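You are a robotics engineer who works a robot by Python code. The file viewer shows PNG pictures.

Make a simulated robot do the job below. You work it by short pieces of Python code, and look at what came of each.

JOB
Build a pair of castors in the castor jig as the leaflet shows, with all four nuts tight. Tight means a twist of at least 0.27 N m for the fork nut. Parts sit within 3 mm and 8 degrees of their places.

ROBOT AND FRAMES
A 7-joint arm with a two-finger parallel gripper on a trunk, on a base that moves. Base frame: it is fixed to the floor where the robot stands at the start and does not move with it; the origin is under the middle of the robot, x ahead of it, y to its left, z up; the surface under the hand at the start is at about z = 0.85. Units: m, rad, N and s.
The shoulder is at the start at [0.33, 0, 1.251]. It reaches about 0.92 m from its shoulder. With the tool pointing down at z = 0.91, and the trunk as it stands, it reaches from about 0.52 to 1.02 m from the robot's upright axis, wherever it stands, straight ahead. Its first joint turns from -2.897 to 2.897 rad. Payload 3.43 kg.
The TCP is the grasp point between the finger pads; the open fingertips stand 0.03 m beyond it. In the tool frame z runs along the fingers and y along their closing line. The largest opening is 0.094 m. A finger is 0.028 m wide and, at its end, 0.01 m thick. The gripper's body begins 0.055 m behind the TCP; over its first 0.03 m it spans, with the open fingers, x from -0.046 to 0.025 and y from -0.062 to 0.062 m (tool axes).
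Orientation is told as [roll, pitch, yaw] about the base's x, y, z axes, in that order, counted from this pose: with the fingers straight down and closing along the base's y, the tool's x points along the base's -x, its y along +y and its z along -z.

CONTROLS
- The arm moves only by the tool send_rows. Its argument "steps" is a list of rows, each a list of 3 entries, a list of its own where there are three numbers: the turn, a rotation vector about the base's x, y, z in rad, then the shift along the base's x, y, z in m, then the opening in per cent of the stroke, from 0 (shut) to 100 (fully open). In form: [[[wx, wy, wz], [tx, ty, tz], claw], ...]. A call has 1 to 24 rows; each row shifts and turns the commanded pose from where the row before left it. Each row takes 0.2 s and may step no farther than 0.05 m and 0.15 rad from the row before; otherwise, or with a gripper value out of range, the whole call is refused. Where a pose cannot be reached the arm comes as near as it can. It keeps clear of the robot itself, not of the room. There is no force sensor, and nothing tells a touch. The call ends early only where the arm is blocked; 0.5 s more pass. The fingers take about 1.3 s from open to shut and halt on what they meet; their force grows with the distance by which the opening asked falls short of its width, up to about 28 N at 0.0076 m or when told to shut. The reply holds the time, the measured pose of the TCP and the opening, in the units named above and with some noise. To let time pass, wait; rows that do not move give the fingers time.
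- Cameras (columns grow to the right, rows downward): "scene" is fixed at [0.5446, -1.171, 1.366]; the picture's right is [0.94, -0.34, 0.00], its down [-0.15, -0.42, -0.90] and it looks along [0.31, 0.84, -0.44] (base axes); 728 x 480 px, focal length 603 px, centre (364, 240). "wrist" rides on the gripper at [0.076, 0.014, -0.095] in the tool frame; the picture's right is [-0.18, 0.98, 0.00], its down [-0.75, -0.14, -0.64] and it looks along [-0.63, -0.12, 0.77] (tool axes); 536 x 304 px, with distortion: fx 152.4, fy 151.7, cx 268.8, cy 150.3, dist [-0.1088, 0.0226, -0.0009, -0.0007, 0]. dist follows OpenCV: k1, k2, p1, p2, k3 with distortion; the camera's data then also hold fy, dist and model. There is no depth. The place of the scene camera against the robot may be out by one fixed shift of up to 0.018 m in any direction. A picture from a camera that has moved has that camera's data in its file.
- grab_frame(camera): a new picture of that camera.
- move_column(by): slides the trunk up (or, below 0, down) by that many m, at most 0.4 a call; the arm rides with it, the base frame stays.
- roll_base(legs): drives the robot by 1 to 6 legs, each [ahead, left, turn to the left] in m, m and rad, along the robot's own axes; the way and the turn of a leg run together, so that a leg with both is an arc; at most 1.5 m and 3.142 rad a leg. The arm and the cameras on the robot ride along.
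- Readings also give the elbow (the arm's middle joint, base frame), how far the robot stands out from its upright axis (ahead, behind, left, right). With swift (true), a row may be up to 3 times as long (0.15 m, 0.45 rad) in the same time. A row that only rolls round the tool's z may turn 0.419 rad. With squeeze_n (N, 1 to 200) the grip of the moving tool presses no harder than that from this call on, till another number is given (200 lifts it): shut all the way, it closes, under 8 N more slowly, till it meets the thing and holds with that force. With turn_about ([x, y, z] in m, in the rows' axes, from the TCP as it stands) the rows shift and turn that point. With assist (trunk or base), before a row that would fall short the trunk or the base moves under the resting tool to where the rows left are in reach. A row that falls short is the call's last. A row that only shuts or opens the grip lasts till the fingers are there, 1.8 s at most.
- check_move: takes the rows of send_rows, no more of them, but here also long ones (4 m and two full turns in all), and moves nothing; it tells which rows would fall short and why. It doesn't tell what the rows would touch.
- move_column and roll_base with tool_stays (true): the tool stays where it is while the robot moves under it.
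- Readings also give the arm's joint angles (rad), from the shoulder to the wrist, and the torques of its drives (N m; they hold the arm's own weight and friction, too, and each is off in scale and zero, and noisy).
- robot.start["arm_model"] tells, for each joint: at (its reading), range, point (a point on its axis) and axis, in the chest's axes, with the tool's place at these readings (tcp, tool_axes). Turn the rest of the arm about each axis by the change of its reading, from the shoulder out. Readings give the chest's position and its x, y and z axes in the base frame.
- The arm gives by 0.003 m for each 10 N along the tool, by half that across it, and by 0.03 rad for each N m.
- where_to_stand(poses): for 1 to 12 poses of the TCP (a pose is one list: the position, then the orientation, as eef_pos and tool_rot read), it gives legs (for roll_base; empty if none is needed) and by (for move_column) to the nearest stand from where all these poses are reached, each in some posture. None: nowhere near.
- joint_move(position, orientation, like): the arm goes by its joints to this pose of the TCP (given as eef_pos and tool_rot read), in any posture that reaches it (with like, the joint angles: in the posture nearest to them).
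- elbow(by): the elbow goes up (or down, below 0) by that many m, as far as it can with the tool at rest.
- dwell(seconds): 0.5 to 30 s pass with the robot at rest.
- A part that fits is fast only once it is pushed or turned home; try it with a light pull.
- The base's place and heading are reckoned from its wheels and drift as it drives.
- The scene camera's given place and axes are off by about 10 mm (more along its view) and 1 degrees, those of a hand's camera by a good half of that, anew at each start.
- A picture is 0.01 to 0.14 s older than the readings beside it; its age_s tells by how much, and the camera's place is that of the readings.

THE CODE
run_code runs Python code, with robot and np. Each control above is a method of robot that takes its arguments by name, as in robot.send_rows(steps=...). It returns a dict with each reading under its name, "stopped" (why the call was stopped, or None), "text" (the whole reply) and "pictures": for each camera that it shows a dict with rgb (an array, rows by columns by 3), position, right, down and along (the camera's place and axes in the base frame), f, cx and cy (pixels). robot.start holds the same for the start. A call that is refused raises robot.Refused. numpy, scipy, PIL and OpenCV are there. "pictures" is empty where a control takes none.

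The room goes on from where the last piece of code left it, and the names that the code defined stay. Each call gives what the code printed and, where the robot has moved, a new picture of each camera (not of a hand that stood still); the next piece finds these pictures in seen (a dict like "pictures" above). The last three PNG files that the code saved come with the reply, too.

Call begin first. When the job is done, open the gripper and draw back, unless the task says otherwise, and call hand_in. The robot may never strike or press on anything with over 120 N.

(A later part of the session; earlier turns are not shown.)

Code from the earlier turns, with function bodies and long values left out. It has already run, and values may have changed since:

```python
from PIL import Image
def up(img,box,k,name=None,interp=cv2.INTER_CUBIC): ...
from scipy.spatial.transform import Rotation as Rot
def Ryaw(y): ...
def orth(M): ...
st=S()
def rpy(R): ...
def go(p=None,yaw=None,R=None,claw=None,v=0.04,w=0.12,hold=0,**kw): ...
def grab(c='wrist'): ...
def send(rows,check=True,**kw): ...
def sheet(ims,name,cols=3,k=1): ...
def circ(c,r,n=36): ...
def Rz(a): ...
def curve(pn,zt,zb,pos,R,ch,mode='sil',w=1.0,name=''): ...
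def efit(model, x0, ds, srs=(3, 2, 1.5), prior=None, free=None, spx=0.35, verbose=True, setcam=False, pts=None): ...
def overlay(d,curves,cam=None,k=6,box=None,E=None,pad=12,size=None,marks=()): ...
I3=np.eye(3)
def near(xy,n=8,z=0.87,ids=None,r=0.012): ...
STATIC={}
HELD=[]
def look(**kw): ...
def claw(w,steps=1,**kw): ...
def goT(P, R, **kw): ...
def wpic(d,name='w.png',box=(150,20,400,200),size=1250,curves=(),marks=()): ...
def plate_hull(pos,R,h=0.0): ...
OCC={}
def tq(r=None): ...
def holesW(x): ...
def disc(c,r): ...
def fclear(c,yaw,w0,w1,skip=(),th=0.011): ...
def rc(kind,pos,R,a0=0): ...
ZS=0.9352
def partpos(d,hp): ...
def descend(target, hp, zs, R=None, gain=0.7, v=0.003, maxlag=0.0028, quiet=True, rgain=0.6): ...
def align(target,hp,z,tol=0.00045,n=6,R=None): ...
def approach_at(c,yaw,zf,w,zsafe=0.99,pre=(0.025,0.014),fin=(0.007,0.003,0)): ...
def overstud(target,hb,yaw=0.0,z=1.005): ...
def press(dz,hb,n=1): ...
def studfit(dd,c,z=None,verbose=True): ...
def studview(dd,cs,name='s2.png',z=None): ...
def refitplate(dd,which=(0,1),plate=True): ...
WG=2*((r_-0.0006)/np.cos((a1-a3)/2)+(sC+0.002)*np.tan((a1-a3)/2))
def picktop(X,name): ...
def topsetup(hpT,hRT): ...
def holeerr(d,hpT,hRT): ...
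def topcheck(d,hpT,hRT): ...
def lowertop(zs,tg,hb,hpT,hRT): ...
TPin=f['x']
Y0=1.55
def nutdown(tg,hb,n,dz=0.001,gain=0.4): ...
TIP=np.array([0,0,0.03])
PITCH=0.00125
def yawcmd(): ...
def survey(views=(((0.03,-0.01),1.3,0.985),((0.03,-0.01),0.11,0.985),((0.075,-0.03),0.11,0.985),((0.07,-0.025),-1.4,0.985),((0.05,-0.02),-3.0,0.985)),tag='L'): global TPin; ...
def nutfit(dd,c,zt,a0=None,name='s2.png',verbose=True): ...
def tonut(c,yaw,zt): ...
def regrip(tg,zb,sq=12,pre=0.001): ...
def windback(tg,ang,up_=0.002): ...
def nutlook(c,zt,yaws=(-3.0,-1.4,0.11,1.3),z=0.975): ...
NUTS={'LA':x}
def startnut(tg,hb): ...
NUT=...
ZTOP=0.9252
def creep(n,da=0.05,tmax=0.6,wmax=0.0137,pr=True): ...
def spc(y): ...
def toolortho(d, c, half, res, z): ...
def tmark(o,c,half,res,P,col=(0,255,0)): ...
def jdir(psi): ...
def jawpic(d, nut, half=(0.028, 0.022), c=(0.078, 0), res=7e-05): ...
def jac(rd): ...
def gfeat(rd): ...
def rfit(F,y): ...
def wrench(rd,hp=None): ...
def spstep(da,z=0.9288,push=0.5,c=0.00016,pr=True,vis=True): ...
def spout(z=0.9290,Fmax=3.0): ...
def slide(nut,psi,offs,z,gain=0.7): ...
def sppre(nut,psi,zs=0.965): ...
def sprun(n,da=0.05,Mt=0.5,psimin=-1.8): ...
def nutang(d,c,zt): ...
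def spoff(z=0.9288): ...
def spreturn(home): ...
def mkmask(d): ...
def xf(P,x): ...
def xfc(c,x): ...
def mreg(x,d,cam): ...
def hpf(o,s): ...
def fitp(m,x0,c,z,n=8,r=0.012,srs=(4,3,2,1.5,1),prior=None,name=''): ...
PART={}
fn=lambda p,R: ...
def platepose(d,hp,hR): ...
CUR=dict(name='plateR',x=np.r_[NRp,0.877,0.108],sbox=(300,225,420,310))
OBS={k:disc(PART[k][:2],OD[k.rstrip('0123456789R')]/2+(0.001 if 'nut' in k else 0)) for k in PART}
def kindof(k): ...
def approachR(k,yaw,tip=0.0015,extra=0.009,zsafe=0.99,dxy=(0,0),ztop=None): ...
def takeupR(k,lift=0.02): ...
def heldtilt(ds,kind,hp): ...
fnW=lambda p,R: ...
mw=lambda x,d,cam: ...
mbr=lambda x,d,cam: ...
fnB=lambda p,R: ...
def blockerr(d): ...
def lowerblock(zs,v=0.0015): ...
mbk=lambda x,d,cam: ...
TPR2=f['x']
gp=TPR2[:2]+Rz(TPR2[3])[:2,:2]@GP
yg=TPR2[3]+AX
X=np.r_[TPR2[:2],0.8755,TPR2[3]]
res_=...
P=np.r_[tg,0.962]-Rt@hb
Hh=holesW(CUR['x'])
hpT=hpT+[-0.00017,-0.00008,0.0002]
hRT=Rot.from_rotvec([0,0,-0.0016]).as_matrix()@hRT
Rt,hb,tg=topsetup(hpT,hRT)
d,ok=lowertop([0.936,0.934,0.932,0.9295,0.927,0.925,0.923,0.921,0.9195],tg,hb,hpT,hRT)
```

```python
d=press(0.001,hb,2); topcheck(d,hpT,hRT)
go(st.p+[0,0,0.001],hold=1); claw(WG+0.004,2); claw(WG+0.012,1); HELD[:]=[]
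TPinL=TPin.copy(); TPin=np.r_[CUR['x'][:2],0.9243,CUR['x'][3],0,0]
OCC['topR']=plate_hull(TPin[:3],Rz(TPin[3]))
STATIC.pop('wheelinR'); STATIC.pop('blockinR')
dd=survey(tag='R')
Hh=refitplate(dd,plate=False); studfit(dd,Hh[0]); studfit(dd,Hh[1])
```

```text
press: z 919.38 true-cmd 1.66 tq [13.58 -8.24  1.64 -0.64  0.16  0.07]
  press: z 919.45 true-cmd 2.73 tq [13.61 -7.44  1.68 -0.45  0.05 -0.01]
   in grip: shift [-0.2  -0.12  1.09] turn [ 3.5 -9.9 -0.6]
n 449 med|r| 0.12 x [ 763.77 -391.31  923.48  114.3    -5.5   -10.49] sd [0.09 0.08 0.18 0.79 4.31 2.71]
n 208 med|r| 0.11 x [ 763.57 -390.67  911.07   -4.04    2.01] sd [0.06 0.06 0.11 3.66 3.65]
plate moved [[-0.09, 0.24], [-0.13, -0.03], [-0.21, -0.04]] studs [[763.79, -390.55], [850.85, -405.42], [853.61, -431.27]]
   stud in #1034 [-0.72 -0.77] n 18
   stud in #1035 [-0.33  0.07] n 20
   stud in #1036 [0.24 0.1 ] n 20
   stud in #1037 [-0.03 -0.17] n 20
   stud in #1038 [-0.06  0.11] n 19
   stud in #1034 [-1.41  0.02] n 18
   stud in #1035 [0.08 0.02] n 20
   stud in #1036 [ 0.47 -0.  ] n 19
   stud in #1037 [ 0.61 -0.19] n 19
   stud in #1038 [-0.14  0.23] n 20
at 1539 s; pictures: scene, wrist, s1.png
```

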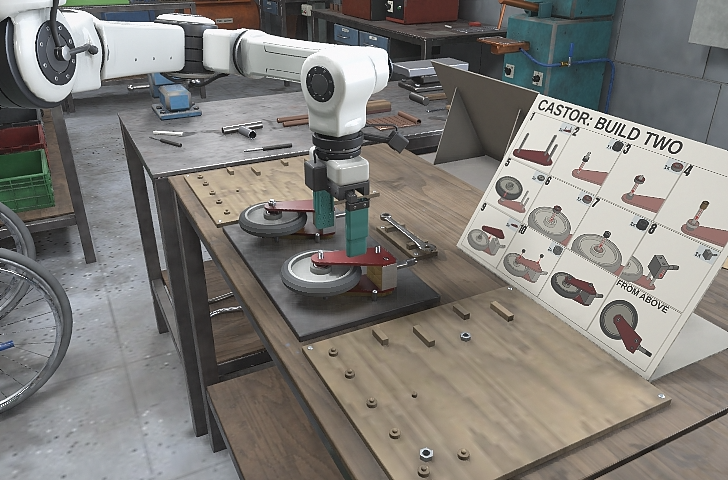

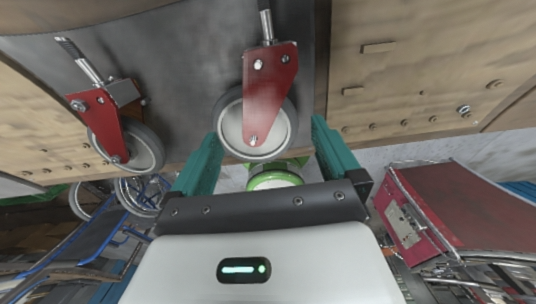

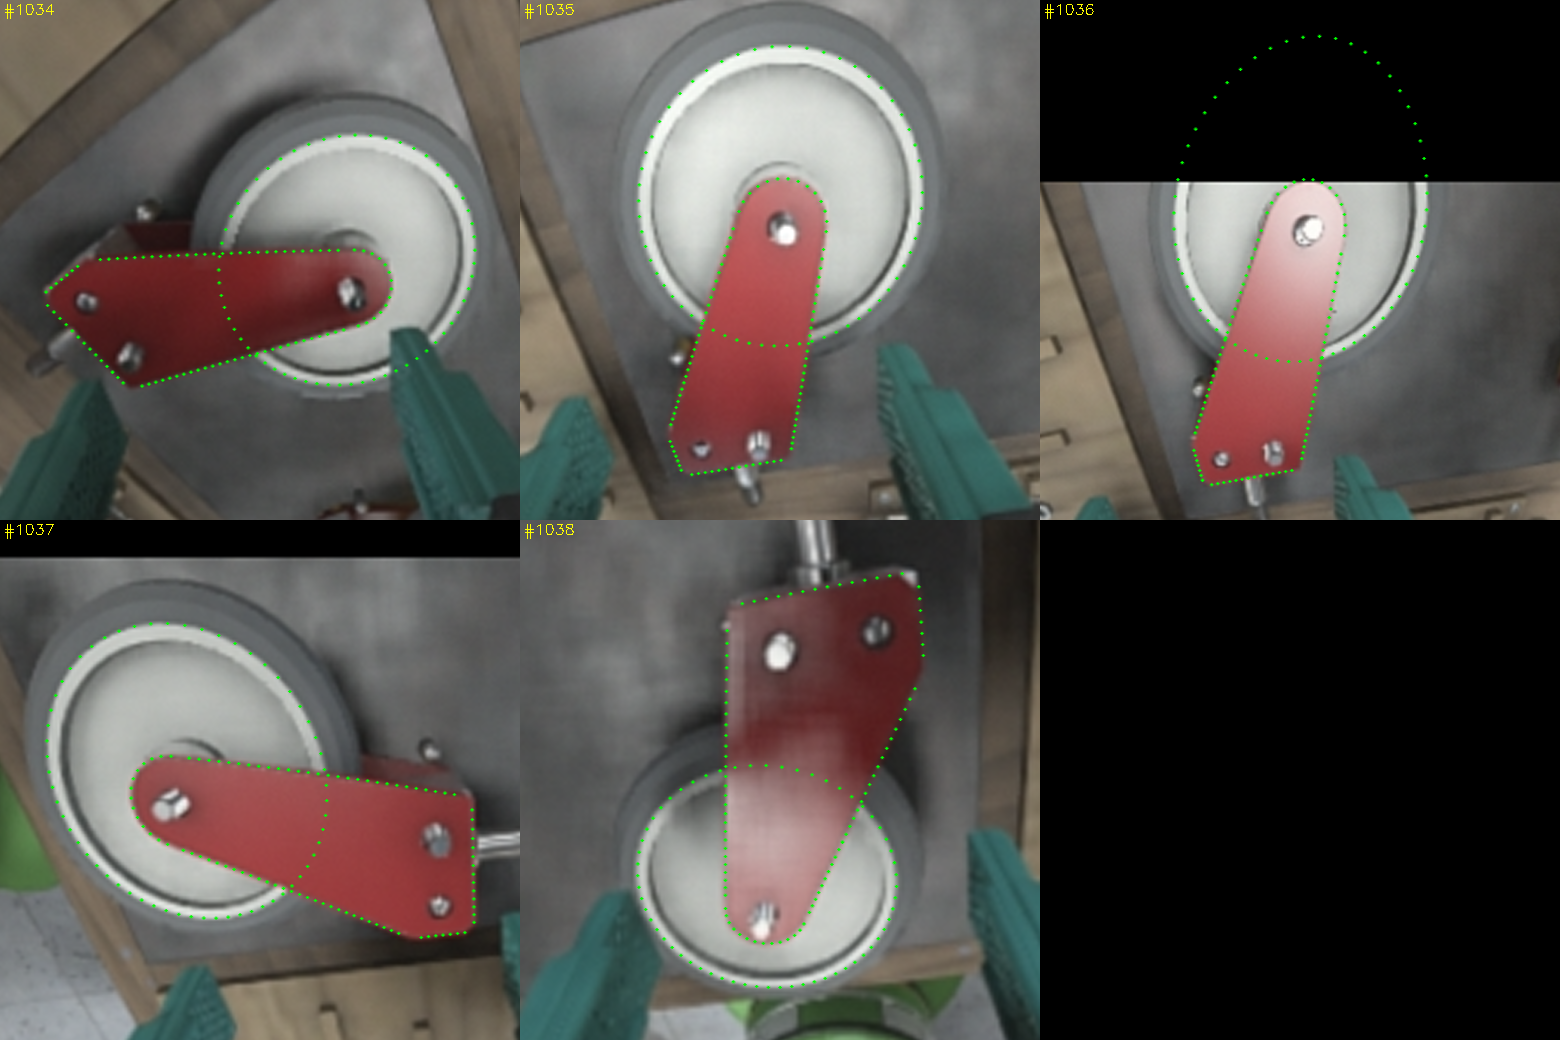

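```python
import linecache
for k,v in linecache.cache.items():
    if k.startswith('code') and len(v)==4:
        s=''.join(v[2])
        if ('startnut(' in s or 'stroke(' in s or 'creep(' in s) and int(k[4:])<86:
            # leave out function definitions
            out=[];skip=False
            for l in s.splitlines():
                if l.startswith('def '): skip=True; continue
                if skip and (l.startswith(' ') or not l): continue
                skip=False; out.append(l)
            print('-----',k); print('\n'.join(out))
print(NUT,Y0,ZTOP,PITCH)
```

```text
----- code73

TIP=np.array([0,0,0.03]); ZTOP=0.924; PITCH=0.00125
NUT=dict(zb=0.9284,turned=0.0)
for k in range(2):
    regrip(HW[0],NUT['zb']); a,hit=stroke(HW[0]); print(NUT)
    if hit: break
    d=windback(HW[0],a)
up(grab('scene')['rgb'],(245,170,305,230),12,'s3.png');
sheet([overlay(x,x['cs'],box=(235,105,295,165),size=500) for x in st.log[-3:]],'s1.png',cols=3)
----- code76

STATIC.pop('topinL',None)
SA=x[:2].copy(); NUT['zb']=x[2]-0.0065
tonut(SA,1.55,0.9275)
for k in range(2):
    regrip(SA,NUT['zb']); a,hit=stroke(SA); print(NUT)
    if hit: break
    d=windback(SA,a)
up(grab('scene')['rgb'],(245,170,305,230),12,'s3.png');
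----- code78

SA=x[:2].copy(); NUT['zb']=x[2]-0.0065
y0=x[3]%(np.pi/3)-np.pi/2+2*np.pi/3
tonut(SA,y0+0.01,0.926); regrip(SA,NUT['zb'],sq=200)
o=creep(16)
----- code81

if startnut(SB,hb):
    NUT=dict(zb=partpos(st.log[-1],hb)[2],turned=0.0,w=st.log[-1]['read']['gripper_width'])
    STATIC.pop('topinL',None)
    a,hit=stroke(SB); print(NUT)
----- code82

ZTOP=0.9250
d=windback(SB,a)
for k in range(4):
    regrip(SB,NUT['zb'],sq=12); a,hit=stroke(SB,step=np.pi/3 if NUT['turned']<17 else np.pi/9,tmax=0.09,dw=0.0004); print(NUT)
    if hit: break
    d=windback(SB,a)
up(grab('scene')['rgb'],(290,170,350,230),12,'s3.png');
----- code83

claw(0.0,1,squeeze_n=200); o=creep(8,wmax=0.0127); look(quiet=True)
x,dd=nutlook(SB,0.931,yaws=(-1.4,0.11,1.0)); NUTS['LB']=x
go([0.87,-0.24,0.99],0.11,claw=100); n4=len(st.log)
for p,y in [([0.975,-0.215,0.96],0.11),([0.98,-0.27,0.95],0.11),([0.965,-0.25,0.96],-1.46),([0.96,-0.19,0.96],-1.46),([0.955,-0.22,0.96],1.2)]:
    try: goT(p,Ryaw(y),hold=2); look()
    except Short as e: print(e)
sheet([d['pic']['rgb'] for d in st.log[n4:]],'s1.png')
----- code84

dsSp=st.log[n4:]
go([0.87,-0.2,0.99],0.9)
x=NUTS['LB']; SB=x[:2].copy(); ZTOP=0.9252
y0=x[3]%(np.pi/3)-np.pi/2+2*np.pi/3
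tonut(SB,y0+0.005,0.927); regrip(SB,0.9244,sq=200,pre=0.0005)
o=creep(30,da=0.08,wmax=0.0128); look()
c=(0.968,-0.262); half=(0.035,0.10); res=0.000135
sheet([grid(ortho(d,c,half,res,0.875),c,half,res) for d in [dsSp[1],dsSp[2],dsSp[4]]],'s1.png',cols=1)
{'zb': np.float64(0.9243747662444811), 'turned': 24.783675378319472, 'w': 0.012} 1.55 0.9252 0.00125
at 1539 s; pictures: none, as the robot has not moved
```

```python
for k in ('code79','code80','code81'):
    s=''.join(linecache.cache[k][2]); out=[];skip=False
    for l in s.splitlines():
        if l.startswith('def '): skip=True; continue
        if skip and (l.startswith(' ') or not l): continue
        skip=False; out.append(l)
    print('-----',k); print('\n'.join(out))
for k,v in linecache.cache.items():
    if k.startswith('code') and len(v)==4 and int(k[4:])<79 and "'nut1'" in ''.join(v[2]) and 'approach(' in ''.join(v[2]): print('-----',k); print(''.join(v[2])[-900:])
```

```text
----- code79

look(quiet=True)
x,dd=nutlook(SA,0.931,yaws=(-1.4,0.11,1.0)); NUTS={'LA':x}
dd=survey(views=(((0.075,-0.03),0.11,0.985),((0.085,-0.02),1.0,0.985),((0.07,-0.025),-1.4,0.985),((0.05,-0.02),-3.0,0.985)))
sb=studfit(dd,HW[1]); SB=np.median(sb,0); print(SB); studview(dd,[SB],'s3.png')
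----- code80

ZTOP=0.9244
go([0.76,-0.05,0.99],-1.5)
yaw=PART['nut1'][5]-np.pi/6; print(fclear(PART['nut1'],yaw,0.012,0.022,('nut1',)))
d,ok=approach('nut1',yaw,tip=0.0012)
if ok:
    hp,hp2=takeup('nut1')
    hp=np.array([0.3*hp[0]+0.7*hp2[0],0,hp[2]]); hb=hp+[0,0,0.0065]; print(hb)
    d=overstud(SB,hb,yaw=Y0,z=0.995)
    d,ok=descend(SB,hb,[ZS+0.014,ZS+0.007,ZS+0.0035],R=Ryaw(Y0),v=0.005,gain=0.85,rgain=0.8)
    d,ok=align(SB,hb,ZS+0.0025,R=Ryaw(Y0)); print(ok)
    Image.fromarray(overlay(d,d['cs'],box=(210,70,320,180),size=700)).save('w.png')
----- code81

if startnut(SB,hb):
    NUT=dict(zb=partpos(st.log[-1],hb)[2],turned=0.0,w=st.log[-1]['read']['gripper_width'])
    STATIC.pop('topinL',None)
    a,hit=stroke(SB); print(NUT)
at 1539 s; pictures: none, as the robot has not moved
```

```python
OBS.pop('top',None)
SA=Hh[0].copy(); SB=Hh[1].copy()
k='nut2R'; xn=nutfit(near(PART[k][:2],10,0.867,ids=[d['id'] for d in st.log[705:] if 'P' in d]),PART[k][:2],0.867,PART[k][5],name=None); PART[k][5]=xn[3]
cands=[PART[k][5]+np.pi/6+j*np.pi/3 for j in range(-4,1)]
for y in cands: print(round(y,3),fclear(PART[k],y,0.012,0.022,(k,)))
yaw=max(cands,key=lambda y:fclear(PART[k],y,0.012,0.022,(k,))[0]-0.001*abs(y)); print(yaw)
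def nutcarry(k,yaw,S):
    d,ok=approachR(k,yaw,tip=0.0012)
    if not ok: return None,False
    hp,hp2=takeupR(k)
    hp=np.array([0.3*hp[0]+0.7*hp2[0],0,hp[2]]); hb=hp+[0,0,0.0065]; print(hb)
    go([st.p[0],st.p[1],0.995],v=0.015)
    if abs(Y0-yawcmd())>2.5: go((st.p+np.r_[S,0.995])/2,yaw=(Y0+yawcmd())/2,v=0.02)
    d=overstud(S,hb,yaw=Y0,z=0.995)
    d,ok=descend(S,hb,[ZS+0.014,ZS+0.007,ZS+0.0035],R=Ryaw(Y0),v=0.005,gain=0.85,rgain=0.8)
    d,ok=align(S,hb,ZS+0.0025,R=Ryaw(Y0)); print(ok,st.last['joint angles'])
    Image.fromarray(overlay(d,d['cs'],box=(210,70,320,180),size=700)).save('w.png')
    return hb,ok
hb,ok=nutcarry(k,yaw,SA)
```

```text
nut xy [ 767.24 -749.41] top z 866.78 flat angle 0.532 score 0.19 sd [ 0.05  0.08  0.1  19.29  0.03]
-3.133 (np.float64(0.0), 'peg3')
-2.086 (np.float64(0.0010317141122375508), 'peg3')
-1.039 (np.float64(0.0), 'peg3')
0.008 (np.float64(0.0), 'peg3')
1.055 (np.float64(0.0010317141122375508), 'peg3')
0.008115624357247109
  z 915.8 (aim 917.0) err [1.11 0.37] rpy [-6.  3. 10.] tq [15.78 -8.3   3.69 -0.68  0.   -0.02] w 0.0216
  z 905.2 (aim 906.0) err [-0.54 -0.82] rpy [ 3.  0. 11.] tq [15.86 -8.33  3.67 -0.73  0.03  0.02] w 0.0216
  refit moved [-0.33 -0.04] ang 0.604
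  z 899.9 (aim 899.0) err [-0.41  0.26] rpy [ 3.  0. 10.] tq [15.08 -8.02  3.65 -0.58 -0.05  0.07] w 0.0216
  z 899.9 (aim 895.0) err [-0.53  0.39] rpy [-4.  1. 10.] tq [12.63 -5.17  2.88 -0.36 -0.2   0.05] w 0.0218
  BLOCKED?
at 1549 s; pictures: scene, wrist
```

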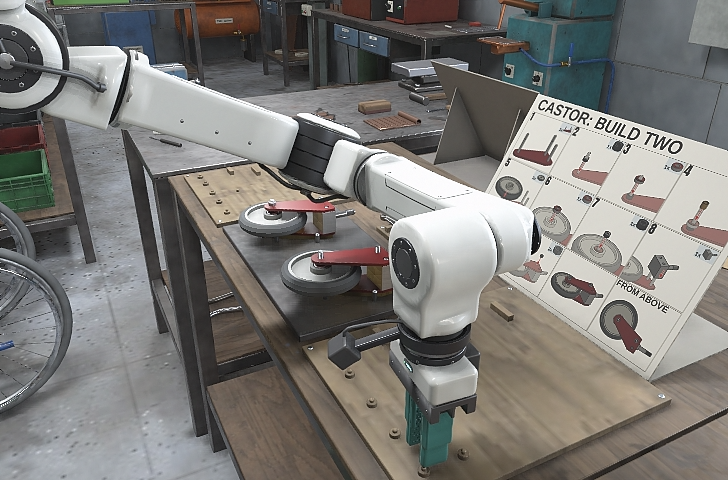

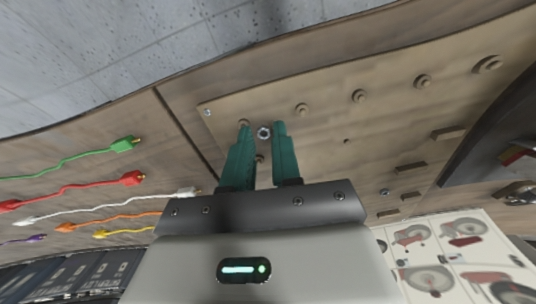

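```python
go(st.p+[0,0,0.03],v=0.008,hold=1); d=look()
ddN=near((0.76,-0.758),8,0.867,ids=[d['id'] for d in st.log[705:] if 'P' in d])
mp=lambda x,d,cam:[dict(curve(circ(x[:2],x[2],20),0.8658,0.8658,0,I3,'L','top'),abs=True)]
f=efit(mp,[0.754,-0.766,0.0065],ddN,srs=(2,1.5,1),prior=[0.002,0.002,0.0007]); OBS['peg3']=disc(f['x'][:2],0.0068)
xn=nutfit([st.log[-1]]+ddN,PART[k][:2],0.867,PART[k][5],name=None); PART[k][:2]=xn[:2]; PART[k][5]=xn[3]
STATIC[k]=rc('nut',PART[k][:3],I3,PART[k][5])
yaw=PART[k][5]+np.pi/6-np.pi
for s in (0,0.002,0.003,0.004): print(s,fclear(PART[k][:2]-s*np.array([np.cos(yaw),np.sin(yaw)]),yaw,0.012,0.022,(k,)))
sheet([overlay(d,mp(f['x'],d,None)+STATIC[k],size=400,pad=8) for d in [st.log[-1]]+ddN[:7]],'a.png',cols=4)
```

```text
#1044 true [ 764.87 -748.05  924.13] rpy [ 2.3  0.3 10.5] | true-cmd [-4.45 -3.02  0.17] [ -5.2  -0.1 -10.4] | true-read [-0.78 -1.13 -1.71] | pts 16 sd [0.14 0.14 0.21] w 0.0218
n 144 med|r| 0.35 x [ 754.44 -767.27    6.45] sd [0.1  0.12 0.08]
nut xy [ 767.23 -749.45] top z 866.76 flat angle 0.542 score 0.17 sd [ 0.05  0.07  0.1  19.87  0.03]
0 (np.float64(0.001844174298187111), 'peg3')
0.002 (np.float64(0.0036600867718811483), 'peg3')
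0.003 (np.float64(0.004557863346689389), 'peg3')
0.004 (np.float64(0.005491083808911474), 'peg3')
at 1550 s; pictures: scene, wrist, a.png
```

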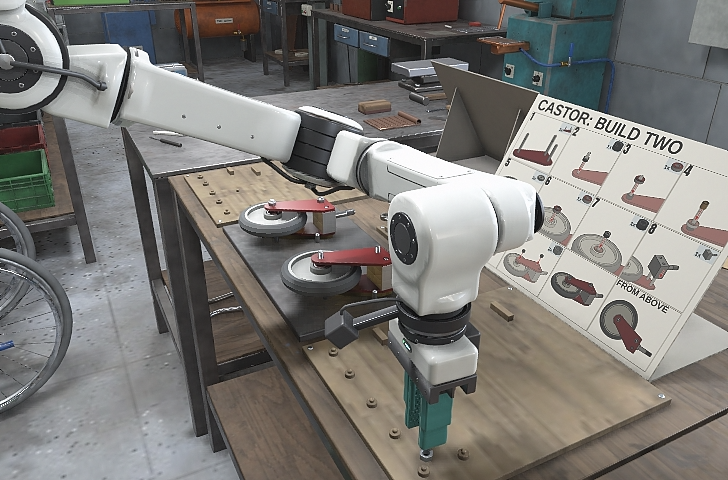

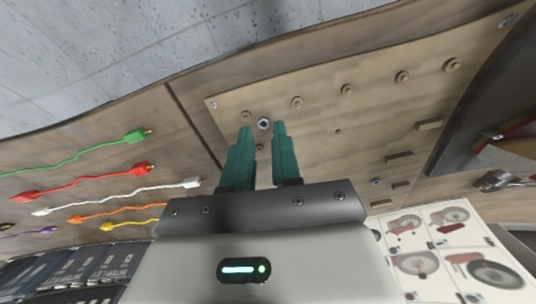

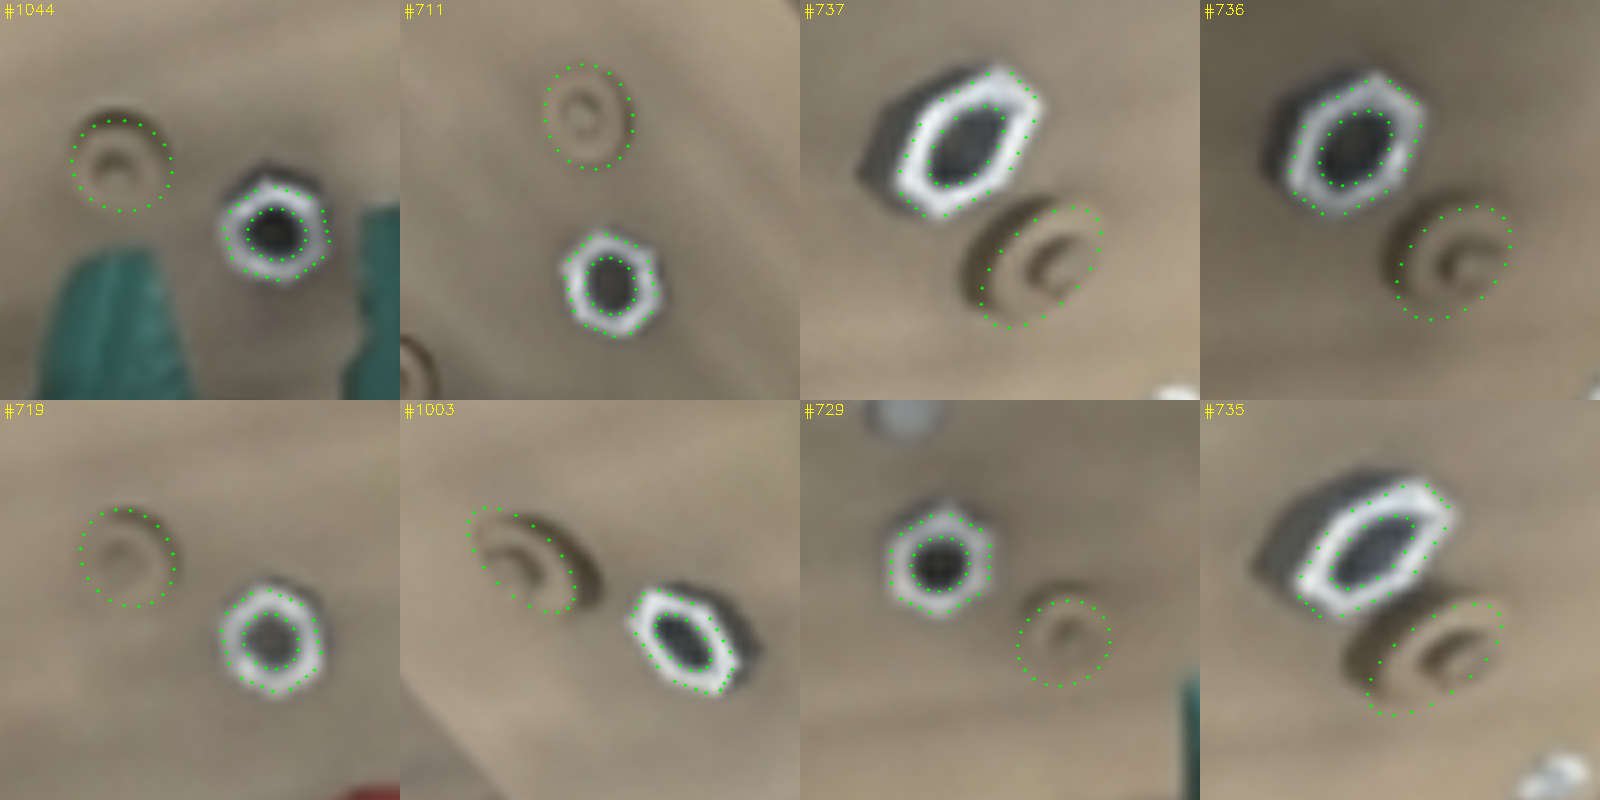

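```python
def nutcarry(k,yaw,S,dxy=(0,0)):
    assert fclear(PART[k][:2]+dxy,yaw,0.012,0.022,(k,))[0]>0.0025
    d,ok=approachR(k,yaw,tip=0.0012,dxy=dxy)
    if not ok: return None,False
    hp,hp2=takeupR(k)
    hp=np.array([0.3*hp[0]+0.7*hp2[0],0,hp[2]]); hb=hp+[0,0,0.0065]; print(hb)
    go([st.p[0],st.p[1],0.995],v=0.015)
    if abs(Y0-yawcmd())>2.5: go((st.p+np.r_[S,0.995])/2,yaw=(Y0+yawcmd())/2,v=0.02)
    d=overstud(S,hb,yaw=Y0,z=0.995)
    d,ok=descend(S,hb,[ZS+0.014,ZS+0.007,ZS+0.0035],R=Ryaw(Y0),v=0.005,gain=0.85,rgain=0.8)
    d,ok=align(S,hb,ZS+0.0025,R=Ryaw(Y0)); print(ok,st.last['joint angles'])
    Image.fromarray(overlay(d,d['cs'],box=(210,70,320,180),size=700)).save('w.png')
    return hb,ok
hb,ok=nutcarry(k,yaw,SA,dxy=-0.0015*np.array([np.cos(yaw),np.sin(yaw)]))
```

```text
z 918.1 (aim 917.0) err [ 0.15 -0.63] rpy [   -4.    -2. -2075.] tq [16.41 -9.1   2.23 -0.67  0.02 -0.01] w 0.0218
  z 904.7 (aim 906.0) err [-0.45  0.03] rpy [   -4.    -3. -2075.] tq [16.15 -8.65  2.22 -0.71  0.02  0.02] w 0.0218
  refit moved [0.25 0.43] ang 0.532
  z 899.5 (aim 899.0) err [0.13 0.91] rpy [    6.    -1. -2074.] tq [16.17 -8.59  2.45 -0.65  0.    0.01] w 0.0218
  z 893.6 (aim 895.0) err [-0.49  0.36] rpy [    5.     0. -2074.] tq [16.11 -8.47  2.32 -0.76  0.03  0.  ] w 0.0218
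  z 892.6 (aim 892.0) err [ 0.15 -0.1 ] rpy [   -3.    -2. -2074.] tq [16.26 -8.62  2.47 -0.67  0.01 -0.03] w 0.0218
width 0.0121 expected [-0.9285  0.3453 24.9141] axis in tool [-0.001 -0.004 -1.   ]
n 3 med|r| 0.13 x [ 0.43  0.05  0.   -7.21] sd [ 0.7   0.47  0.2  96.4 ]
held [-0.4989  0.1495 24.9179] w 0.0121
[-0.0006  0.      0.0314]
#1053 true [ 762.07 -392.01  996.92] rpy [  -9.9    6.8 1547.7] | true-cmd [-3.16 -3.63  1.82] [ -3.2  -3.6 -10.3] | true-read [-0.  -0.3  0.1] | pts 5 sd [0.19 0.15 0.22] w 0.0121
  z 948.0 (aim 949.2) err [-0.42  0.17] rpy [  -1.    3. 1545.] tq [13.16 -8.2   1.9  -0.74  0.07  0.06] w 0.0121
  z 942.1 (aim 942.2) err [ 0.27 -0.1 ] rpy [  -1.    3. 1545.] tq [13.52 -8.07  2.33 -0.81  0.01  0.05] w 0.0121
  z 938.6 (aim 938.7) err [0.25 0.33] rpy [  -1.    3. 1544.] tq [12.98 -7.85  1.91 -0.69  0.06  0.03] w 0.0121
True [-1.175, 1.312, 1.623, 2.121, -1.323, -1.658, -2.494]
at 1576 s; pictures: scene, wrist, s1.png, w.png
```

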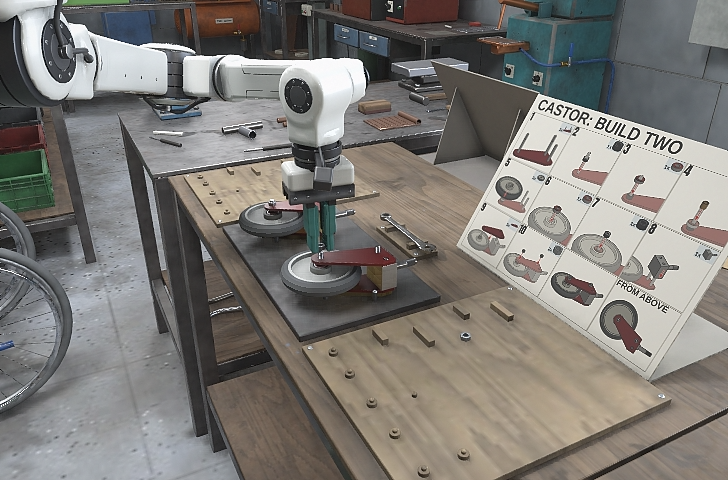

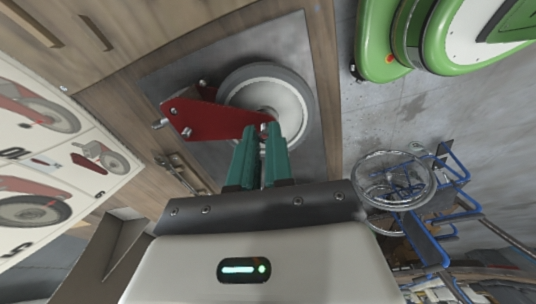

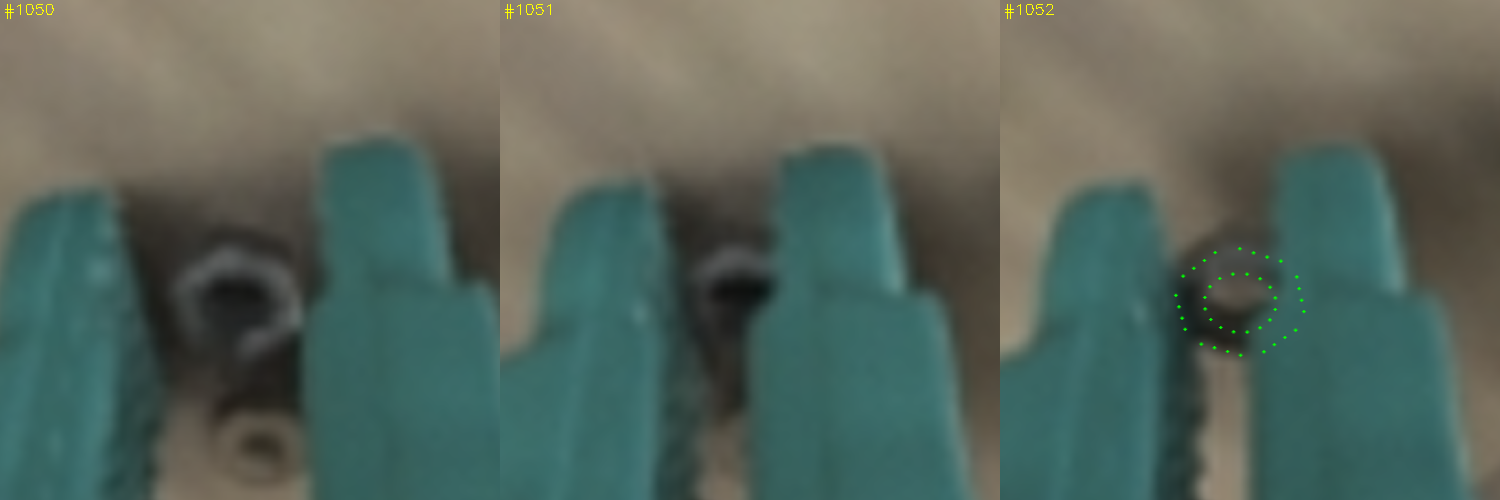

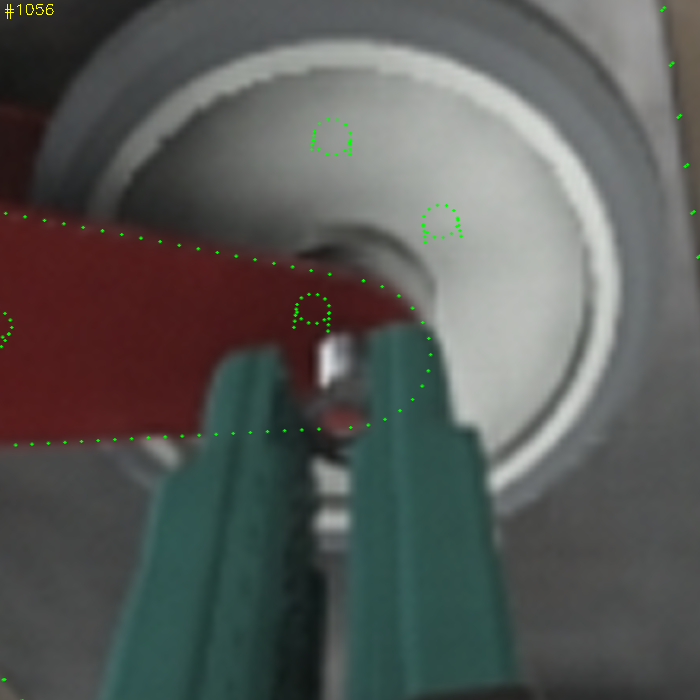

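```python
def stroke2(tg,step=np.pi/6,total=5*np.pi/3,tmax=0.12,dw=0.0006,off=np.zeros(3),pr=True):
    done=0
    while done<total-1e-6:
        d=st.log[-1]; zt=partpos(d,TIP)[2]; dz=PITCH*step/2/np.pi if zt>ZTOP+0.001 else 0
        F,M=wrench(st.last,TIP); e=-F*max(0,1-0.7/max(np.linalg.norm(F),1e-6)); sh=np.clip(0.00012*e,-0.0004,0.0004)
        v=-(d['R']@off); dv=Rz(-step)@v-v; n=int(np.ceil(step/0.14))
        send([[[0,0,-step/n],(np.r_[sh+dv[:2],-dz]/n).tolist(),st.claw]]*n+[[[0,0,0],[0,0,0],st.claw]]); d=look(quiet=True); p=partpos(d,TIP); F,M=wrench(st.last,TIP)
        done+=step; NUT['zb']-=PITCH*step/2/np.pi; NUT['turned']+=step
        if pr: print('  yaw %.2f lag %.3f z %.2f off %.2f err %s F %s tq7 %.2f w %.4f'%(yawcmd(),d['roff'][2],p[2]*1e3,d['off'][2]*1e3,((p[:2]-tg)*1e3).round(1),F.round(1),tq()[6],d['read']['gripper_width']))
        if abs(tq()[6])>tmax or d['read']['gripper_width']>NUT['w']+dw: print('  TORQUE',tq()[6],'after',done); return done,True
    return done,False
ZTOP=0.9244
if startnut(SA,hb):
    NUT=dict(zb=partpos(st.log[-1],hb)[2],turned=0.0,w=st.log[-1]['read']['gripper_width'])
    STATIC.pop('topinR',None)
    a,hit=stroke2(SA,off=np.r_[hb[:2],0]); print(NUT)
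```

```text
z 935.5 (aim 935.0) err [0.62 0.48] rpy [  -2.    3. 1544.] tq [13.06 -7.82  2.11 -0.69  0.05  0.03] w 0.0121
  z 933.6 (aim 933.0) err [ 0.23 -0.89] rpy [  -2.    2. 1545.] tq [13.23 -7.89  2.08 -0.76  0.01  0.02] w 0.0121
  z 930.3 (aim 931.0) err [ 0.13 -0.3 ] rpy [  -2.    2. 1546.] tq [13.58 -8.18  2.24 -0.73  0.02 -0.02] w 0.0121
  z 930.22 true-cmd 1.88 err [ 0.18 -0.21] tq [13.15 -7.85  1.96 -0.54  0.06  0.02]
  z 930.20 true-cmd 2.86 err [ 0.16 -0.23] tq [12.96 -7.19  1.69 -0.42  0.1   0.  ]
  z 930.23 true-cmd 3.89 err [ 0.17 -0.15] tq [12.68 -6.52  1.44 -0.27  0.09  0.  ]
  yaw 1.03 lag -0.004 z 932.48 off 4.83 err [0.2 0.9] F [1.9 0.7] tq7 0.02 w 0.0121
  yaw 0.51 lag -0.009 z 932.59 off 5.04 err [-0.6  0.5] F [1.9 0.2] tq7 0.00 w 0.0121
  yaw -0.01 lag -0.011 z 930.70 off 3.26 err [-1.3 -0.2] F [ 1.2 -0.3] tq7 0.01 w 0.0121
  yaw -0.54 lag -0.010 z 931.33 off 3.99 err [-1.   1.2] F [-0.3 -0.5] tq7 0.03 w 0.0121
  yaw -1.06 lag -0.010 z 931.39 off 4.16 err [-1.   0.4] F [ 0.8 -1.2] tq7 -0.01 w 0.0121
  yaw -1.58 lag -0.010 z 931.63 off 4.50 err [-0.2  1. ] F [1.7 0.3] tq7 0.07 w 0.0121
  yaw -2.11 lag -0.012 z 931.06 off 4.04 err [0.9 1.5] F [ 0.9 -1.2] tq7 0.05 w 0.0121
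  yaw -2.63 lag -0.012 z 931.01 off 4.08 err [ 0.8 -0.5] F [1.9 0.9] tq7 0.01 w 0.0121
  yaw -3.15 lag -0.009 z 930.22 off 3.41 err [ 2.3 -0.7] F [-0.1  1.8] tq7 0.03 w 0.0121
  yaw -3.68 lag -0.007 z 929.60 off 2.89 err [ 1.1 -0.8] F [-0.2  1.4] tq7 -0.01 w 0.0121
{'zb': np.float64(0.9291862174651596), 'turned': 5.235987755982989, 'w': 0.0121}
at 1593 s; pictures: scene, wrist
```

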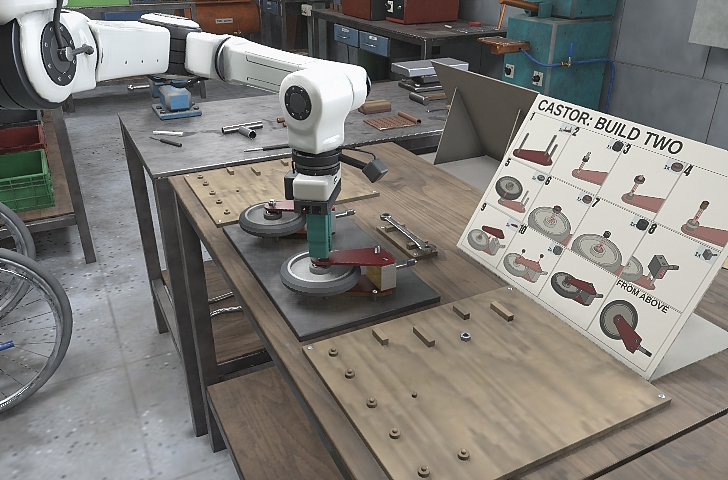

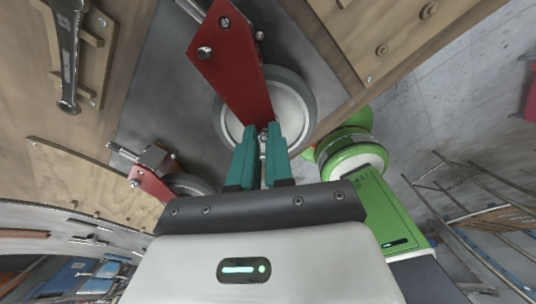

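```python
ZTOP=0.9250
d=windback(SA,a)
for i in range(2):
    regrip(SA,NUT['zb'],sq=12); a,hit=stroke2(SA,step=np.pi/3,tmax=0.1,dw=0.0004); print(NUT)
    if hit: break
    d=windback(SA,a)
xA,dd=nutlook(SA,NUT['zb']+0.0065,yaws=(-3.0,-1.4,0.11,1.3))
up(grab('scene')['rgb'],(290,225,350,285),12,'s3.png');
```

```text
z 929.6 (aim 930.0) err [-0.92 -0.24] rpy [   1.   -1. 1548.] tq [12.76 -7.69  2.55 -0.67  0.02  0.  ] w 0.0261
  z 930.1 (aim 930.0) err [-0.02 -0.24] rpy [   2.   -2. 1546.] tq [12.6  -7.57  2.82 -0.68  0.05 -0.02] w 0.0261
  grip w 0.0128 tip z 929.96 tq [12.37 -6.75  2.98 -0.66  0.23 -0.04]
  yaw 0.51 lag -0.010 z 930.72 off 4.51 err [-1.3  0.5] F [ 3.8 -0.1] tq7 0.02 w 0.0128
  yaw -0.54 lag -0.009 z 929.64 off 3.64 err [-1.4  0.7] F [ 0.6 -0.4] tq7 -0.02 w 0.0128
  yaw -1.58 lag -0.012 z 929.33 off 3.53 err [-0.4  0.4] F [ 0.5 -2.9] tq7 0.03 w 0.0128
  yaw -2.63 lag -0.015 z 929.36 off 3.78 err [1.6 0.2] F [ 0.2 -2.9] tq7 0.05 w 0.0128
  yaw -3.68 lag -0.009 z 929.15 off 3.77 err [ 0.9 -0.7] F [-0.8  0.3] tq7 0.03 w 0.0128
{'zb': np.float64(0.9281445507984928), 'turned': 10.471975511965978, 'w': 0.0128}
  z 929.5 (aim 928.9) err [0.94 0.25] rpy [   2.   -1. 1539.] tq [12.66 -7.47  2.78 -0.69  0.06  0.06] w 0.0266
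  z 928.7 (aim 928.9) err [ 0.44 -0.02] rpy [   1.   -0. 1539.] tq [12.67 -7.48  3.17 -0.67 -0.05 -0.02] w 0.0266
  grip w 0.0127 tip z 928.68 tq [12.19 -6.43  3.14 -0.69  0.45  0.01]
  yaw 0.51 lag -0.010 z 928.95 off 5.02 err [-0.6  0.8] F [ 0.3 -0.9] tq7 0.04 w 0.0126
  yaw -0.54 lag -0.014 z 928.48 off 4.76 err [-0.3  0.5] F [ 0.5 -0.6] tq7 -0.03 w 0.0126
  yaw -1.58 lag -0.017 z 927.86 off 4.36 err [-0.5 -0.3] F [-0.5 -0. ] tq7 0.02 w 0.0126
  yaw -2.63 lag -0.013 z 928.09 off 4.79 err [-0.2  0.4] F [-2.2 -0. ] tq7 0.02 w 0.0126
  yaw -3.68 lag -0.018 z 928.38 off 5.28 err [ 0.5 -1. ] F [ 0.3 -2.4] tq7 0.02 w 0.0126
{'zb': np.float64(0.927102884131826), 'turned': 15.70796326794897, 'w': 0.0127}
nut xy [ 763.31 -390.44] top z 933.59 flat angle 1.042 score 0.23 sd [ 0.05  0.05  0.22 22.9   0.04]
at 1666 s; pictures: scene, wrist, s2.png, s3.png
```

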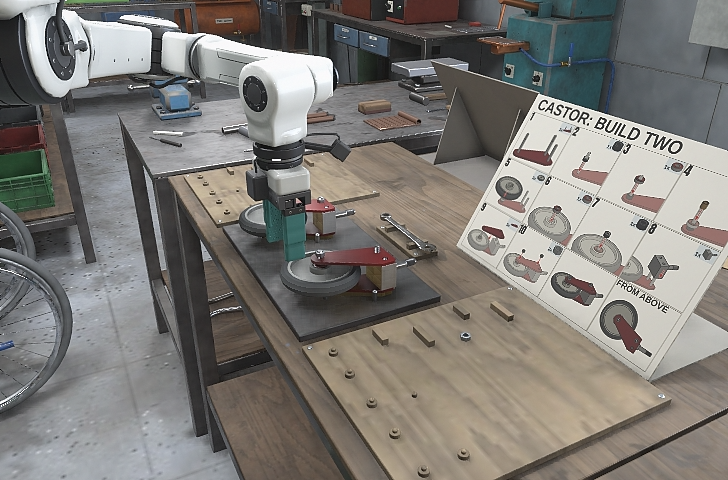

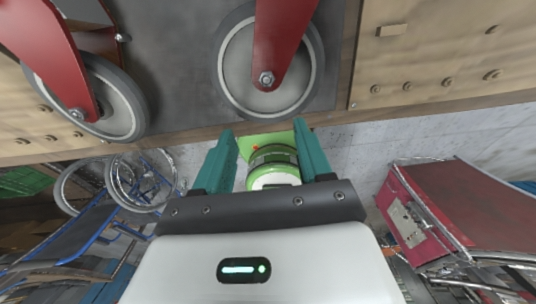

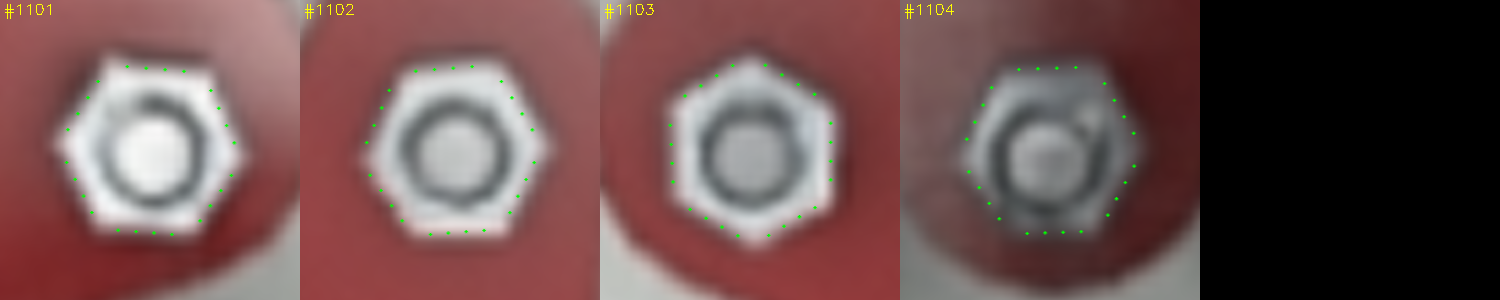

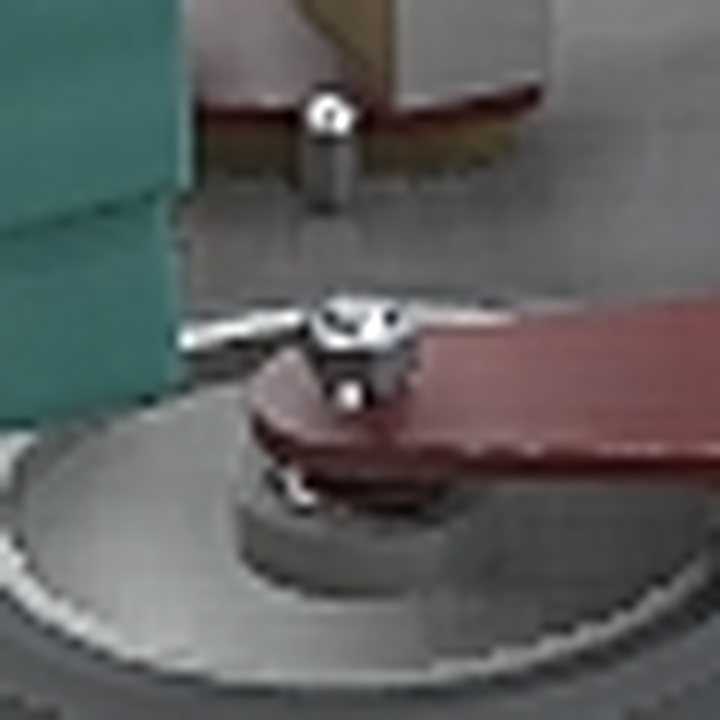

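```python
SA=xA[:2].copy()
y0=xA[3]%(np.pi/3)-np.pi/2+2*np.pi/3; print(y0)
tonut(SA,y0,0.928)
for i in range(3):
    regrip(SA,NUT['zb'],sq=12); a,hit=stroke2(SA,step=np.pi/3 if NUT['turned']<17 else np.pi/9,tmax=0.1,dw=0.0004); print(NUT)
    if hit: break
    d=windback(SA,a)
up(grab('scene')['rgb'],(290,225,350,285),12,'s3.png');
```

```text
1.5658807916963706
  z 943.0 (aim 943.0) err [-0.77  0.8 ] rpy [   2.   -4. 1567.] tq [12.66 -7.74  2.69 -0.69  0.04  0.06] w 0.0263
  z 933.0 (aim 933.0) err [0.89 0.04] rpy [   1.   -4. 1568.] tq [12.68 -7.56  2.84 -0.65  0.05 -0.02] w 0.0263
  z 927.9 (aim 927.9) err [-0.11 -0.56] rpy [   2.   -3. 1567.] tq [12.66 -7.63  2.41 -0.7   0.04  0.05] w 0.0263
  grip w 0.0129 tip z 928.41 tq [12.75 -7.48  1.73 -0.35  0.65  0.05]
  yaw 0.53 lag -0.013 z 928.37 off 4.42 err [-0.3  1.9] F [ 1.1 -0.4] tq7 -0.02 w 0.0128
  yaw -0.51 lag -0.014 z 927.75 off 4.01 err [ 0.1 -0.1] F [ 0.7 -2. ] tq7 0.01 w 0.0128
  yaw -1.56 lag -0.013 z 927.39 off 3.86 err [-0.2  0.3] F [ 0.1 -2.6] tq7 0.00 w 0.0128
  yaw -2.61 lag -0.015 z 928.30 off 4.98 err [0.6 0.8] F [ 0.5 -0.7] tq7 0.00 w 0.0128
  yaw -3.66 lag -0.015 z 927.28 off 4.16 err [ 0.5 -0.7] F [-2.1 -1. ] tq7 -0.02 w 0.0128
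{'zb': np.float64(0.9260612174651591), 'turned': 20.94395102393195, 'w': 0.0129}
  z 926.2 (aim 926.9) err [-0.22 -0.65] rpy [   3.    0. 1561.] tq [12.57 -7.66  3.19 -0.68  0.   -0.02] w 0.0266
  z 926.9 (aim 926.9) err [ 0.08 -0.34] rpy [   5.    2. 1560.] tq [13.09 -7.8   2.68 -0.79 -0.02  0.04] w 0.0266
  grip w 0.0125 tip z 926.53 tq [12.81 -5.92  2.76 -0.74 -0.54 -0.03]
  yaw 1.23 lag -0.018 z 927.53 off 5.32 err [0.  0.4] F [-0.1 -1.1] tq7 0.03 w 0.0124
  yaw 0.88 lag -0.015 z 926.45 off 4.31 err [0.4 1. ] F [-0.2 -1.2] tq7 0.04 w 0.0124
  yaw 0.53 lag -0.014 z 927.27 off 5.20 err [-0.2  0.1] F [-0.2 -0.3] tq7 0.04 w 0.0124
  yaw 0.18 lag -0.014 z 927.02 off 5.03 err [-0.8  0.8] F [-0.7  0.1] tq7 0.04 w 0.0124
  yaw -0.16 lag -0.017 z 926.88 off 4.95 err [-1.   0.3] F [ 0.  -0.7] tq7 0.03 w 0.0124
  yaw -0.51 lag -0.014 z 926.42 off 4.56 err [-0.4  0.3] F [-0.1 -1.3] tq7 0.05 w 0.0124
  yaw -0.86 lag -0.016 z 926.96 off 5.17 err [0.5 1.1] F [0.4 0. ] tq7 0.01 w 0.0124
  yaw -1.21 lag -0.016 z 926.27 off 4.55 err [0.  0.3] F [-0.2 -1.8] tq7 -0.03 w 0.0124
  yaw -1.56 lag -0.015 z 926.57 off 4.91 err [0.3 1.6] F [-0.3 -0.5] tq7 -0.03 w 0.0124
  yaw -1.91 lag -0.012 z 926.42 off 4.84 err [1. 2.] F [-0.9 -1.5] tq7 0.02 w 0.0124
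  yaw -2.26 lag -0.016 z 925.99 off 4.47 err [-0.1 -0.6] F [-0.2 -0.9] tq7 0.06 w 0.0124
  yaw -2.61 lag -0.018 z 926.44 off 4.92 err [-0.7 -0.8] F [ 0.9 -2.2] tq7 0.04 w 0.0138
  TORQUE 0.04 after 4.1887902047863905
{'zb': np.float64(0.9252278841318257), 'turned': 25.132741228718338, 'w': 0.0124}
at 1718 s; pictures: scene, wrist, s3.png
```

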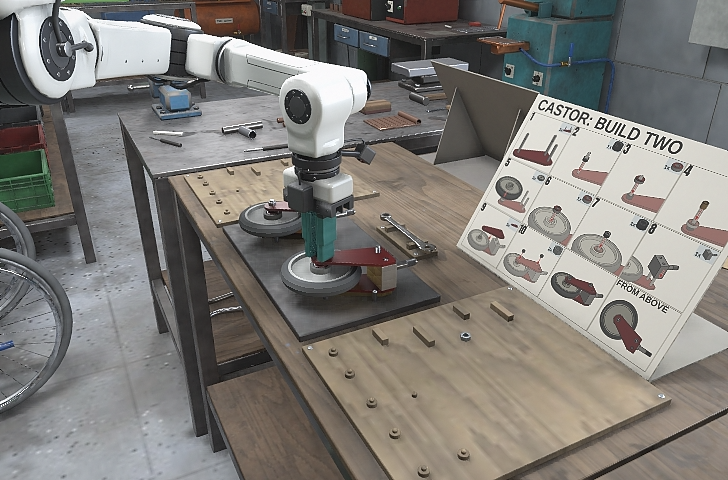

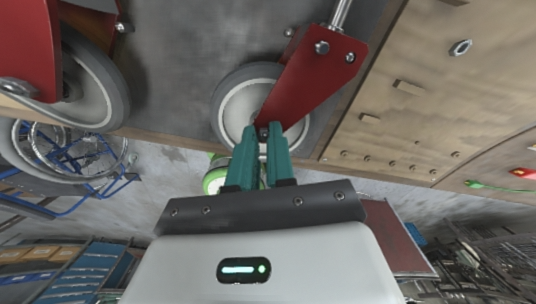

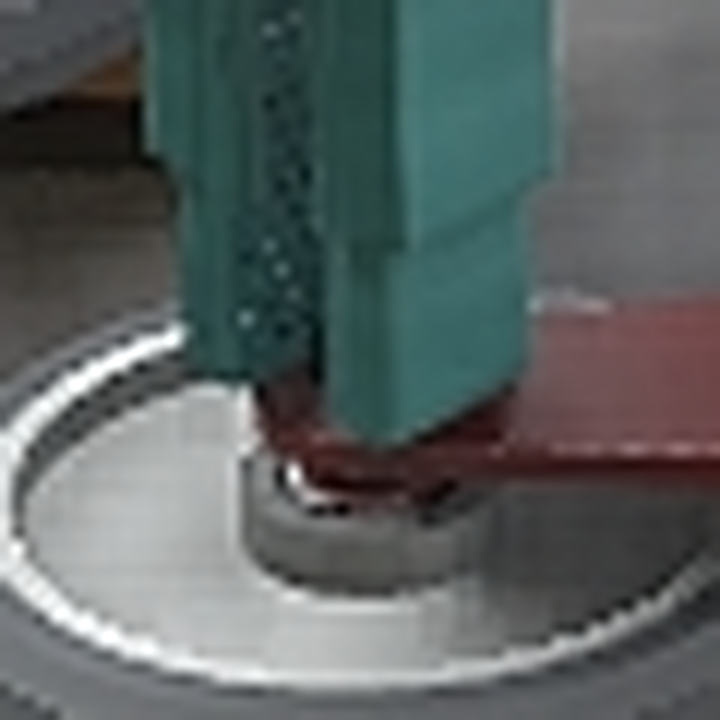

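```python
claw(0.0,1,squeeze_n=200); o=creep(6,wmax=0.0131); look(quiet=True)
xA,dd=nutlook(SA,0.9315,yaws=(-3.0,-1.4,0.11,1.0)); NUTS['RA']=xA
dd=survey(views=(((0.085,-0.02),1.0,0.985),((0.075,-0.03),0.11,0.985),((0.10,-0.02),0.11,0.985),((0.07,-0.025),-1.4,0.985),((0.05,-0.02),-3.0,0.985)),tag='R')
sb=studfit(dd,SB); SB=np.median(sb,0); print(SB); studview(dd,[SB],'s3.png')
```

```text
cmd -2.658 read -2.668 tq7 0.19 w 0.0138 tq [13.76 -7.79  1.86 -0.72  0.31]
nut xy [ 764.48 -389.72] top z 932.02 flat angle 0.320 score 0.19 sd [ 0.05  0.05  0.22 22.34  0.04]
n 428 med|r| 0.12 x [ 764.47 -389.89  924.22   92.24    7.16  -10.79] sd [0.09 0.09 0.19 0.82 4.85 3.23]
n 180 med|r| 0.15 x [ 764.36 -389.46  911.73   -5.56   -7.2 ] sd [0.08 0.06 0.12 3.46 3.97]
   stud in #1139 [-0.08 -0.28] n 20
   stud in #1140 [ 1.01 -0.32] n 20
   stud in #1141 [ 0.6  -0.29] n 20
   stud in #1142 [0.88 0.12] n 19
   stud in #1143 [ 0.25 -0.4 ] n 20
[ 0.8515 -0.4057]
at 1744 s; pictures: scene, wrist, s2.png, s1.png, s3.png
```

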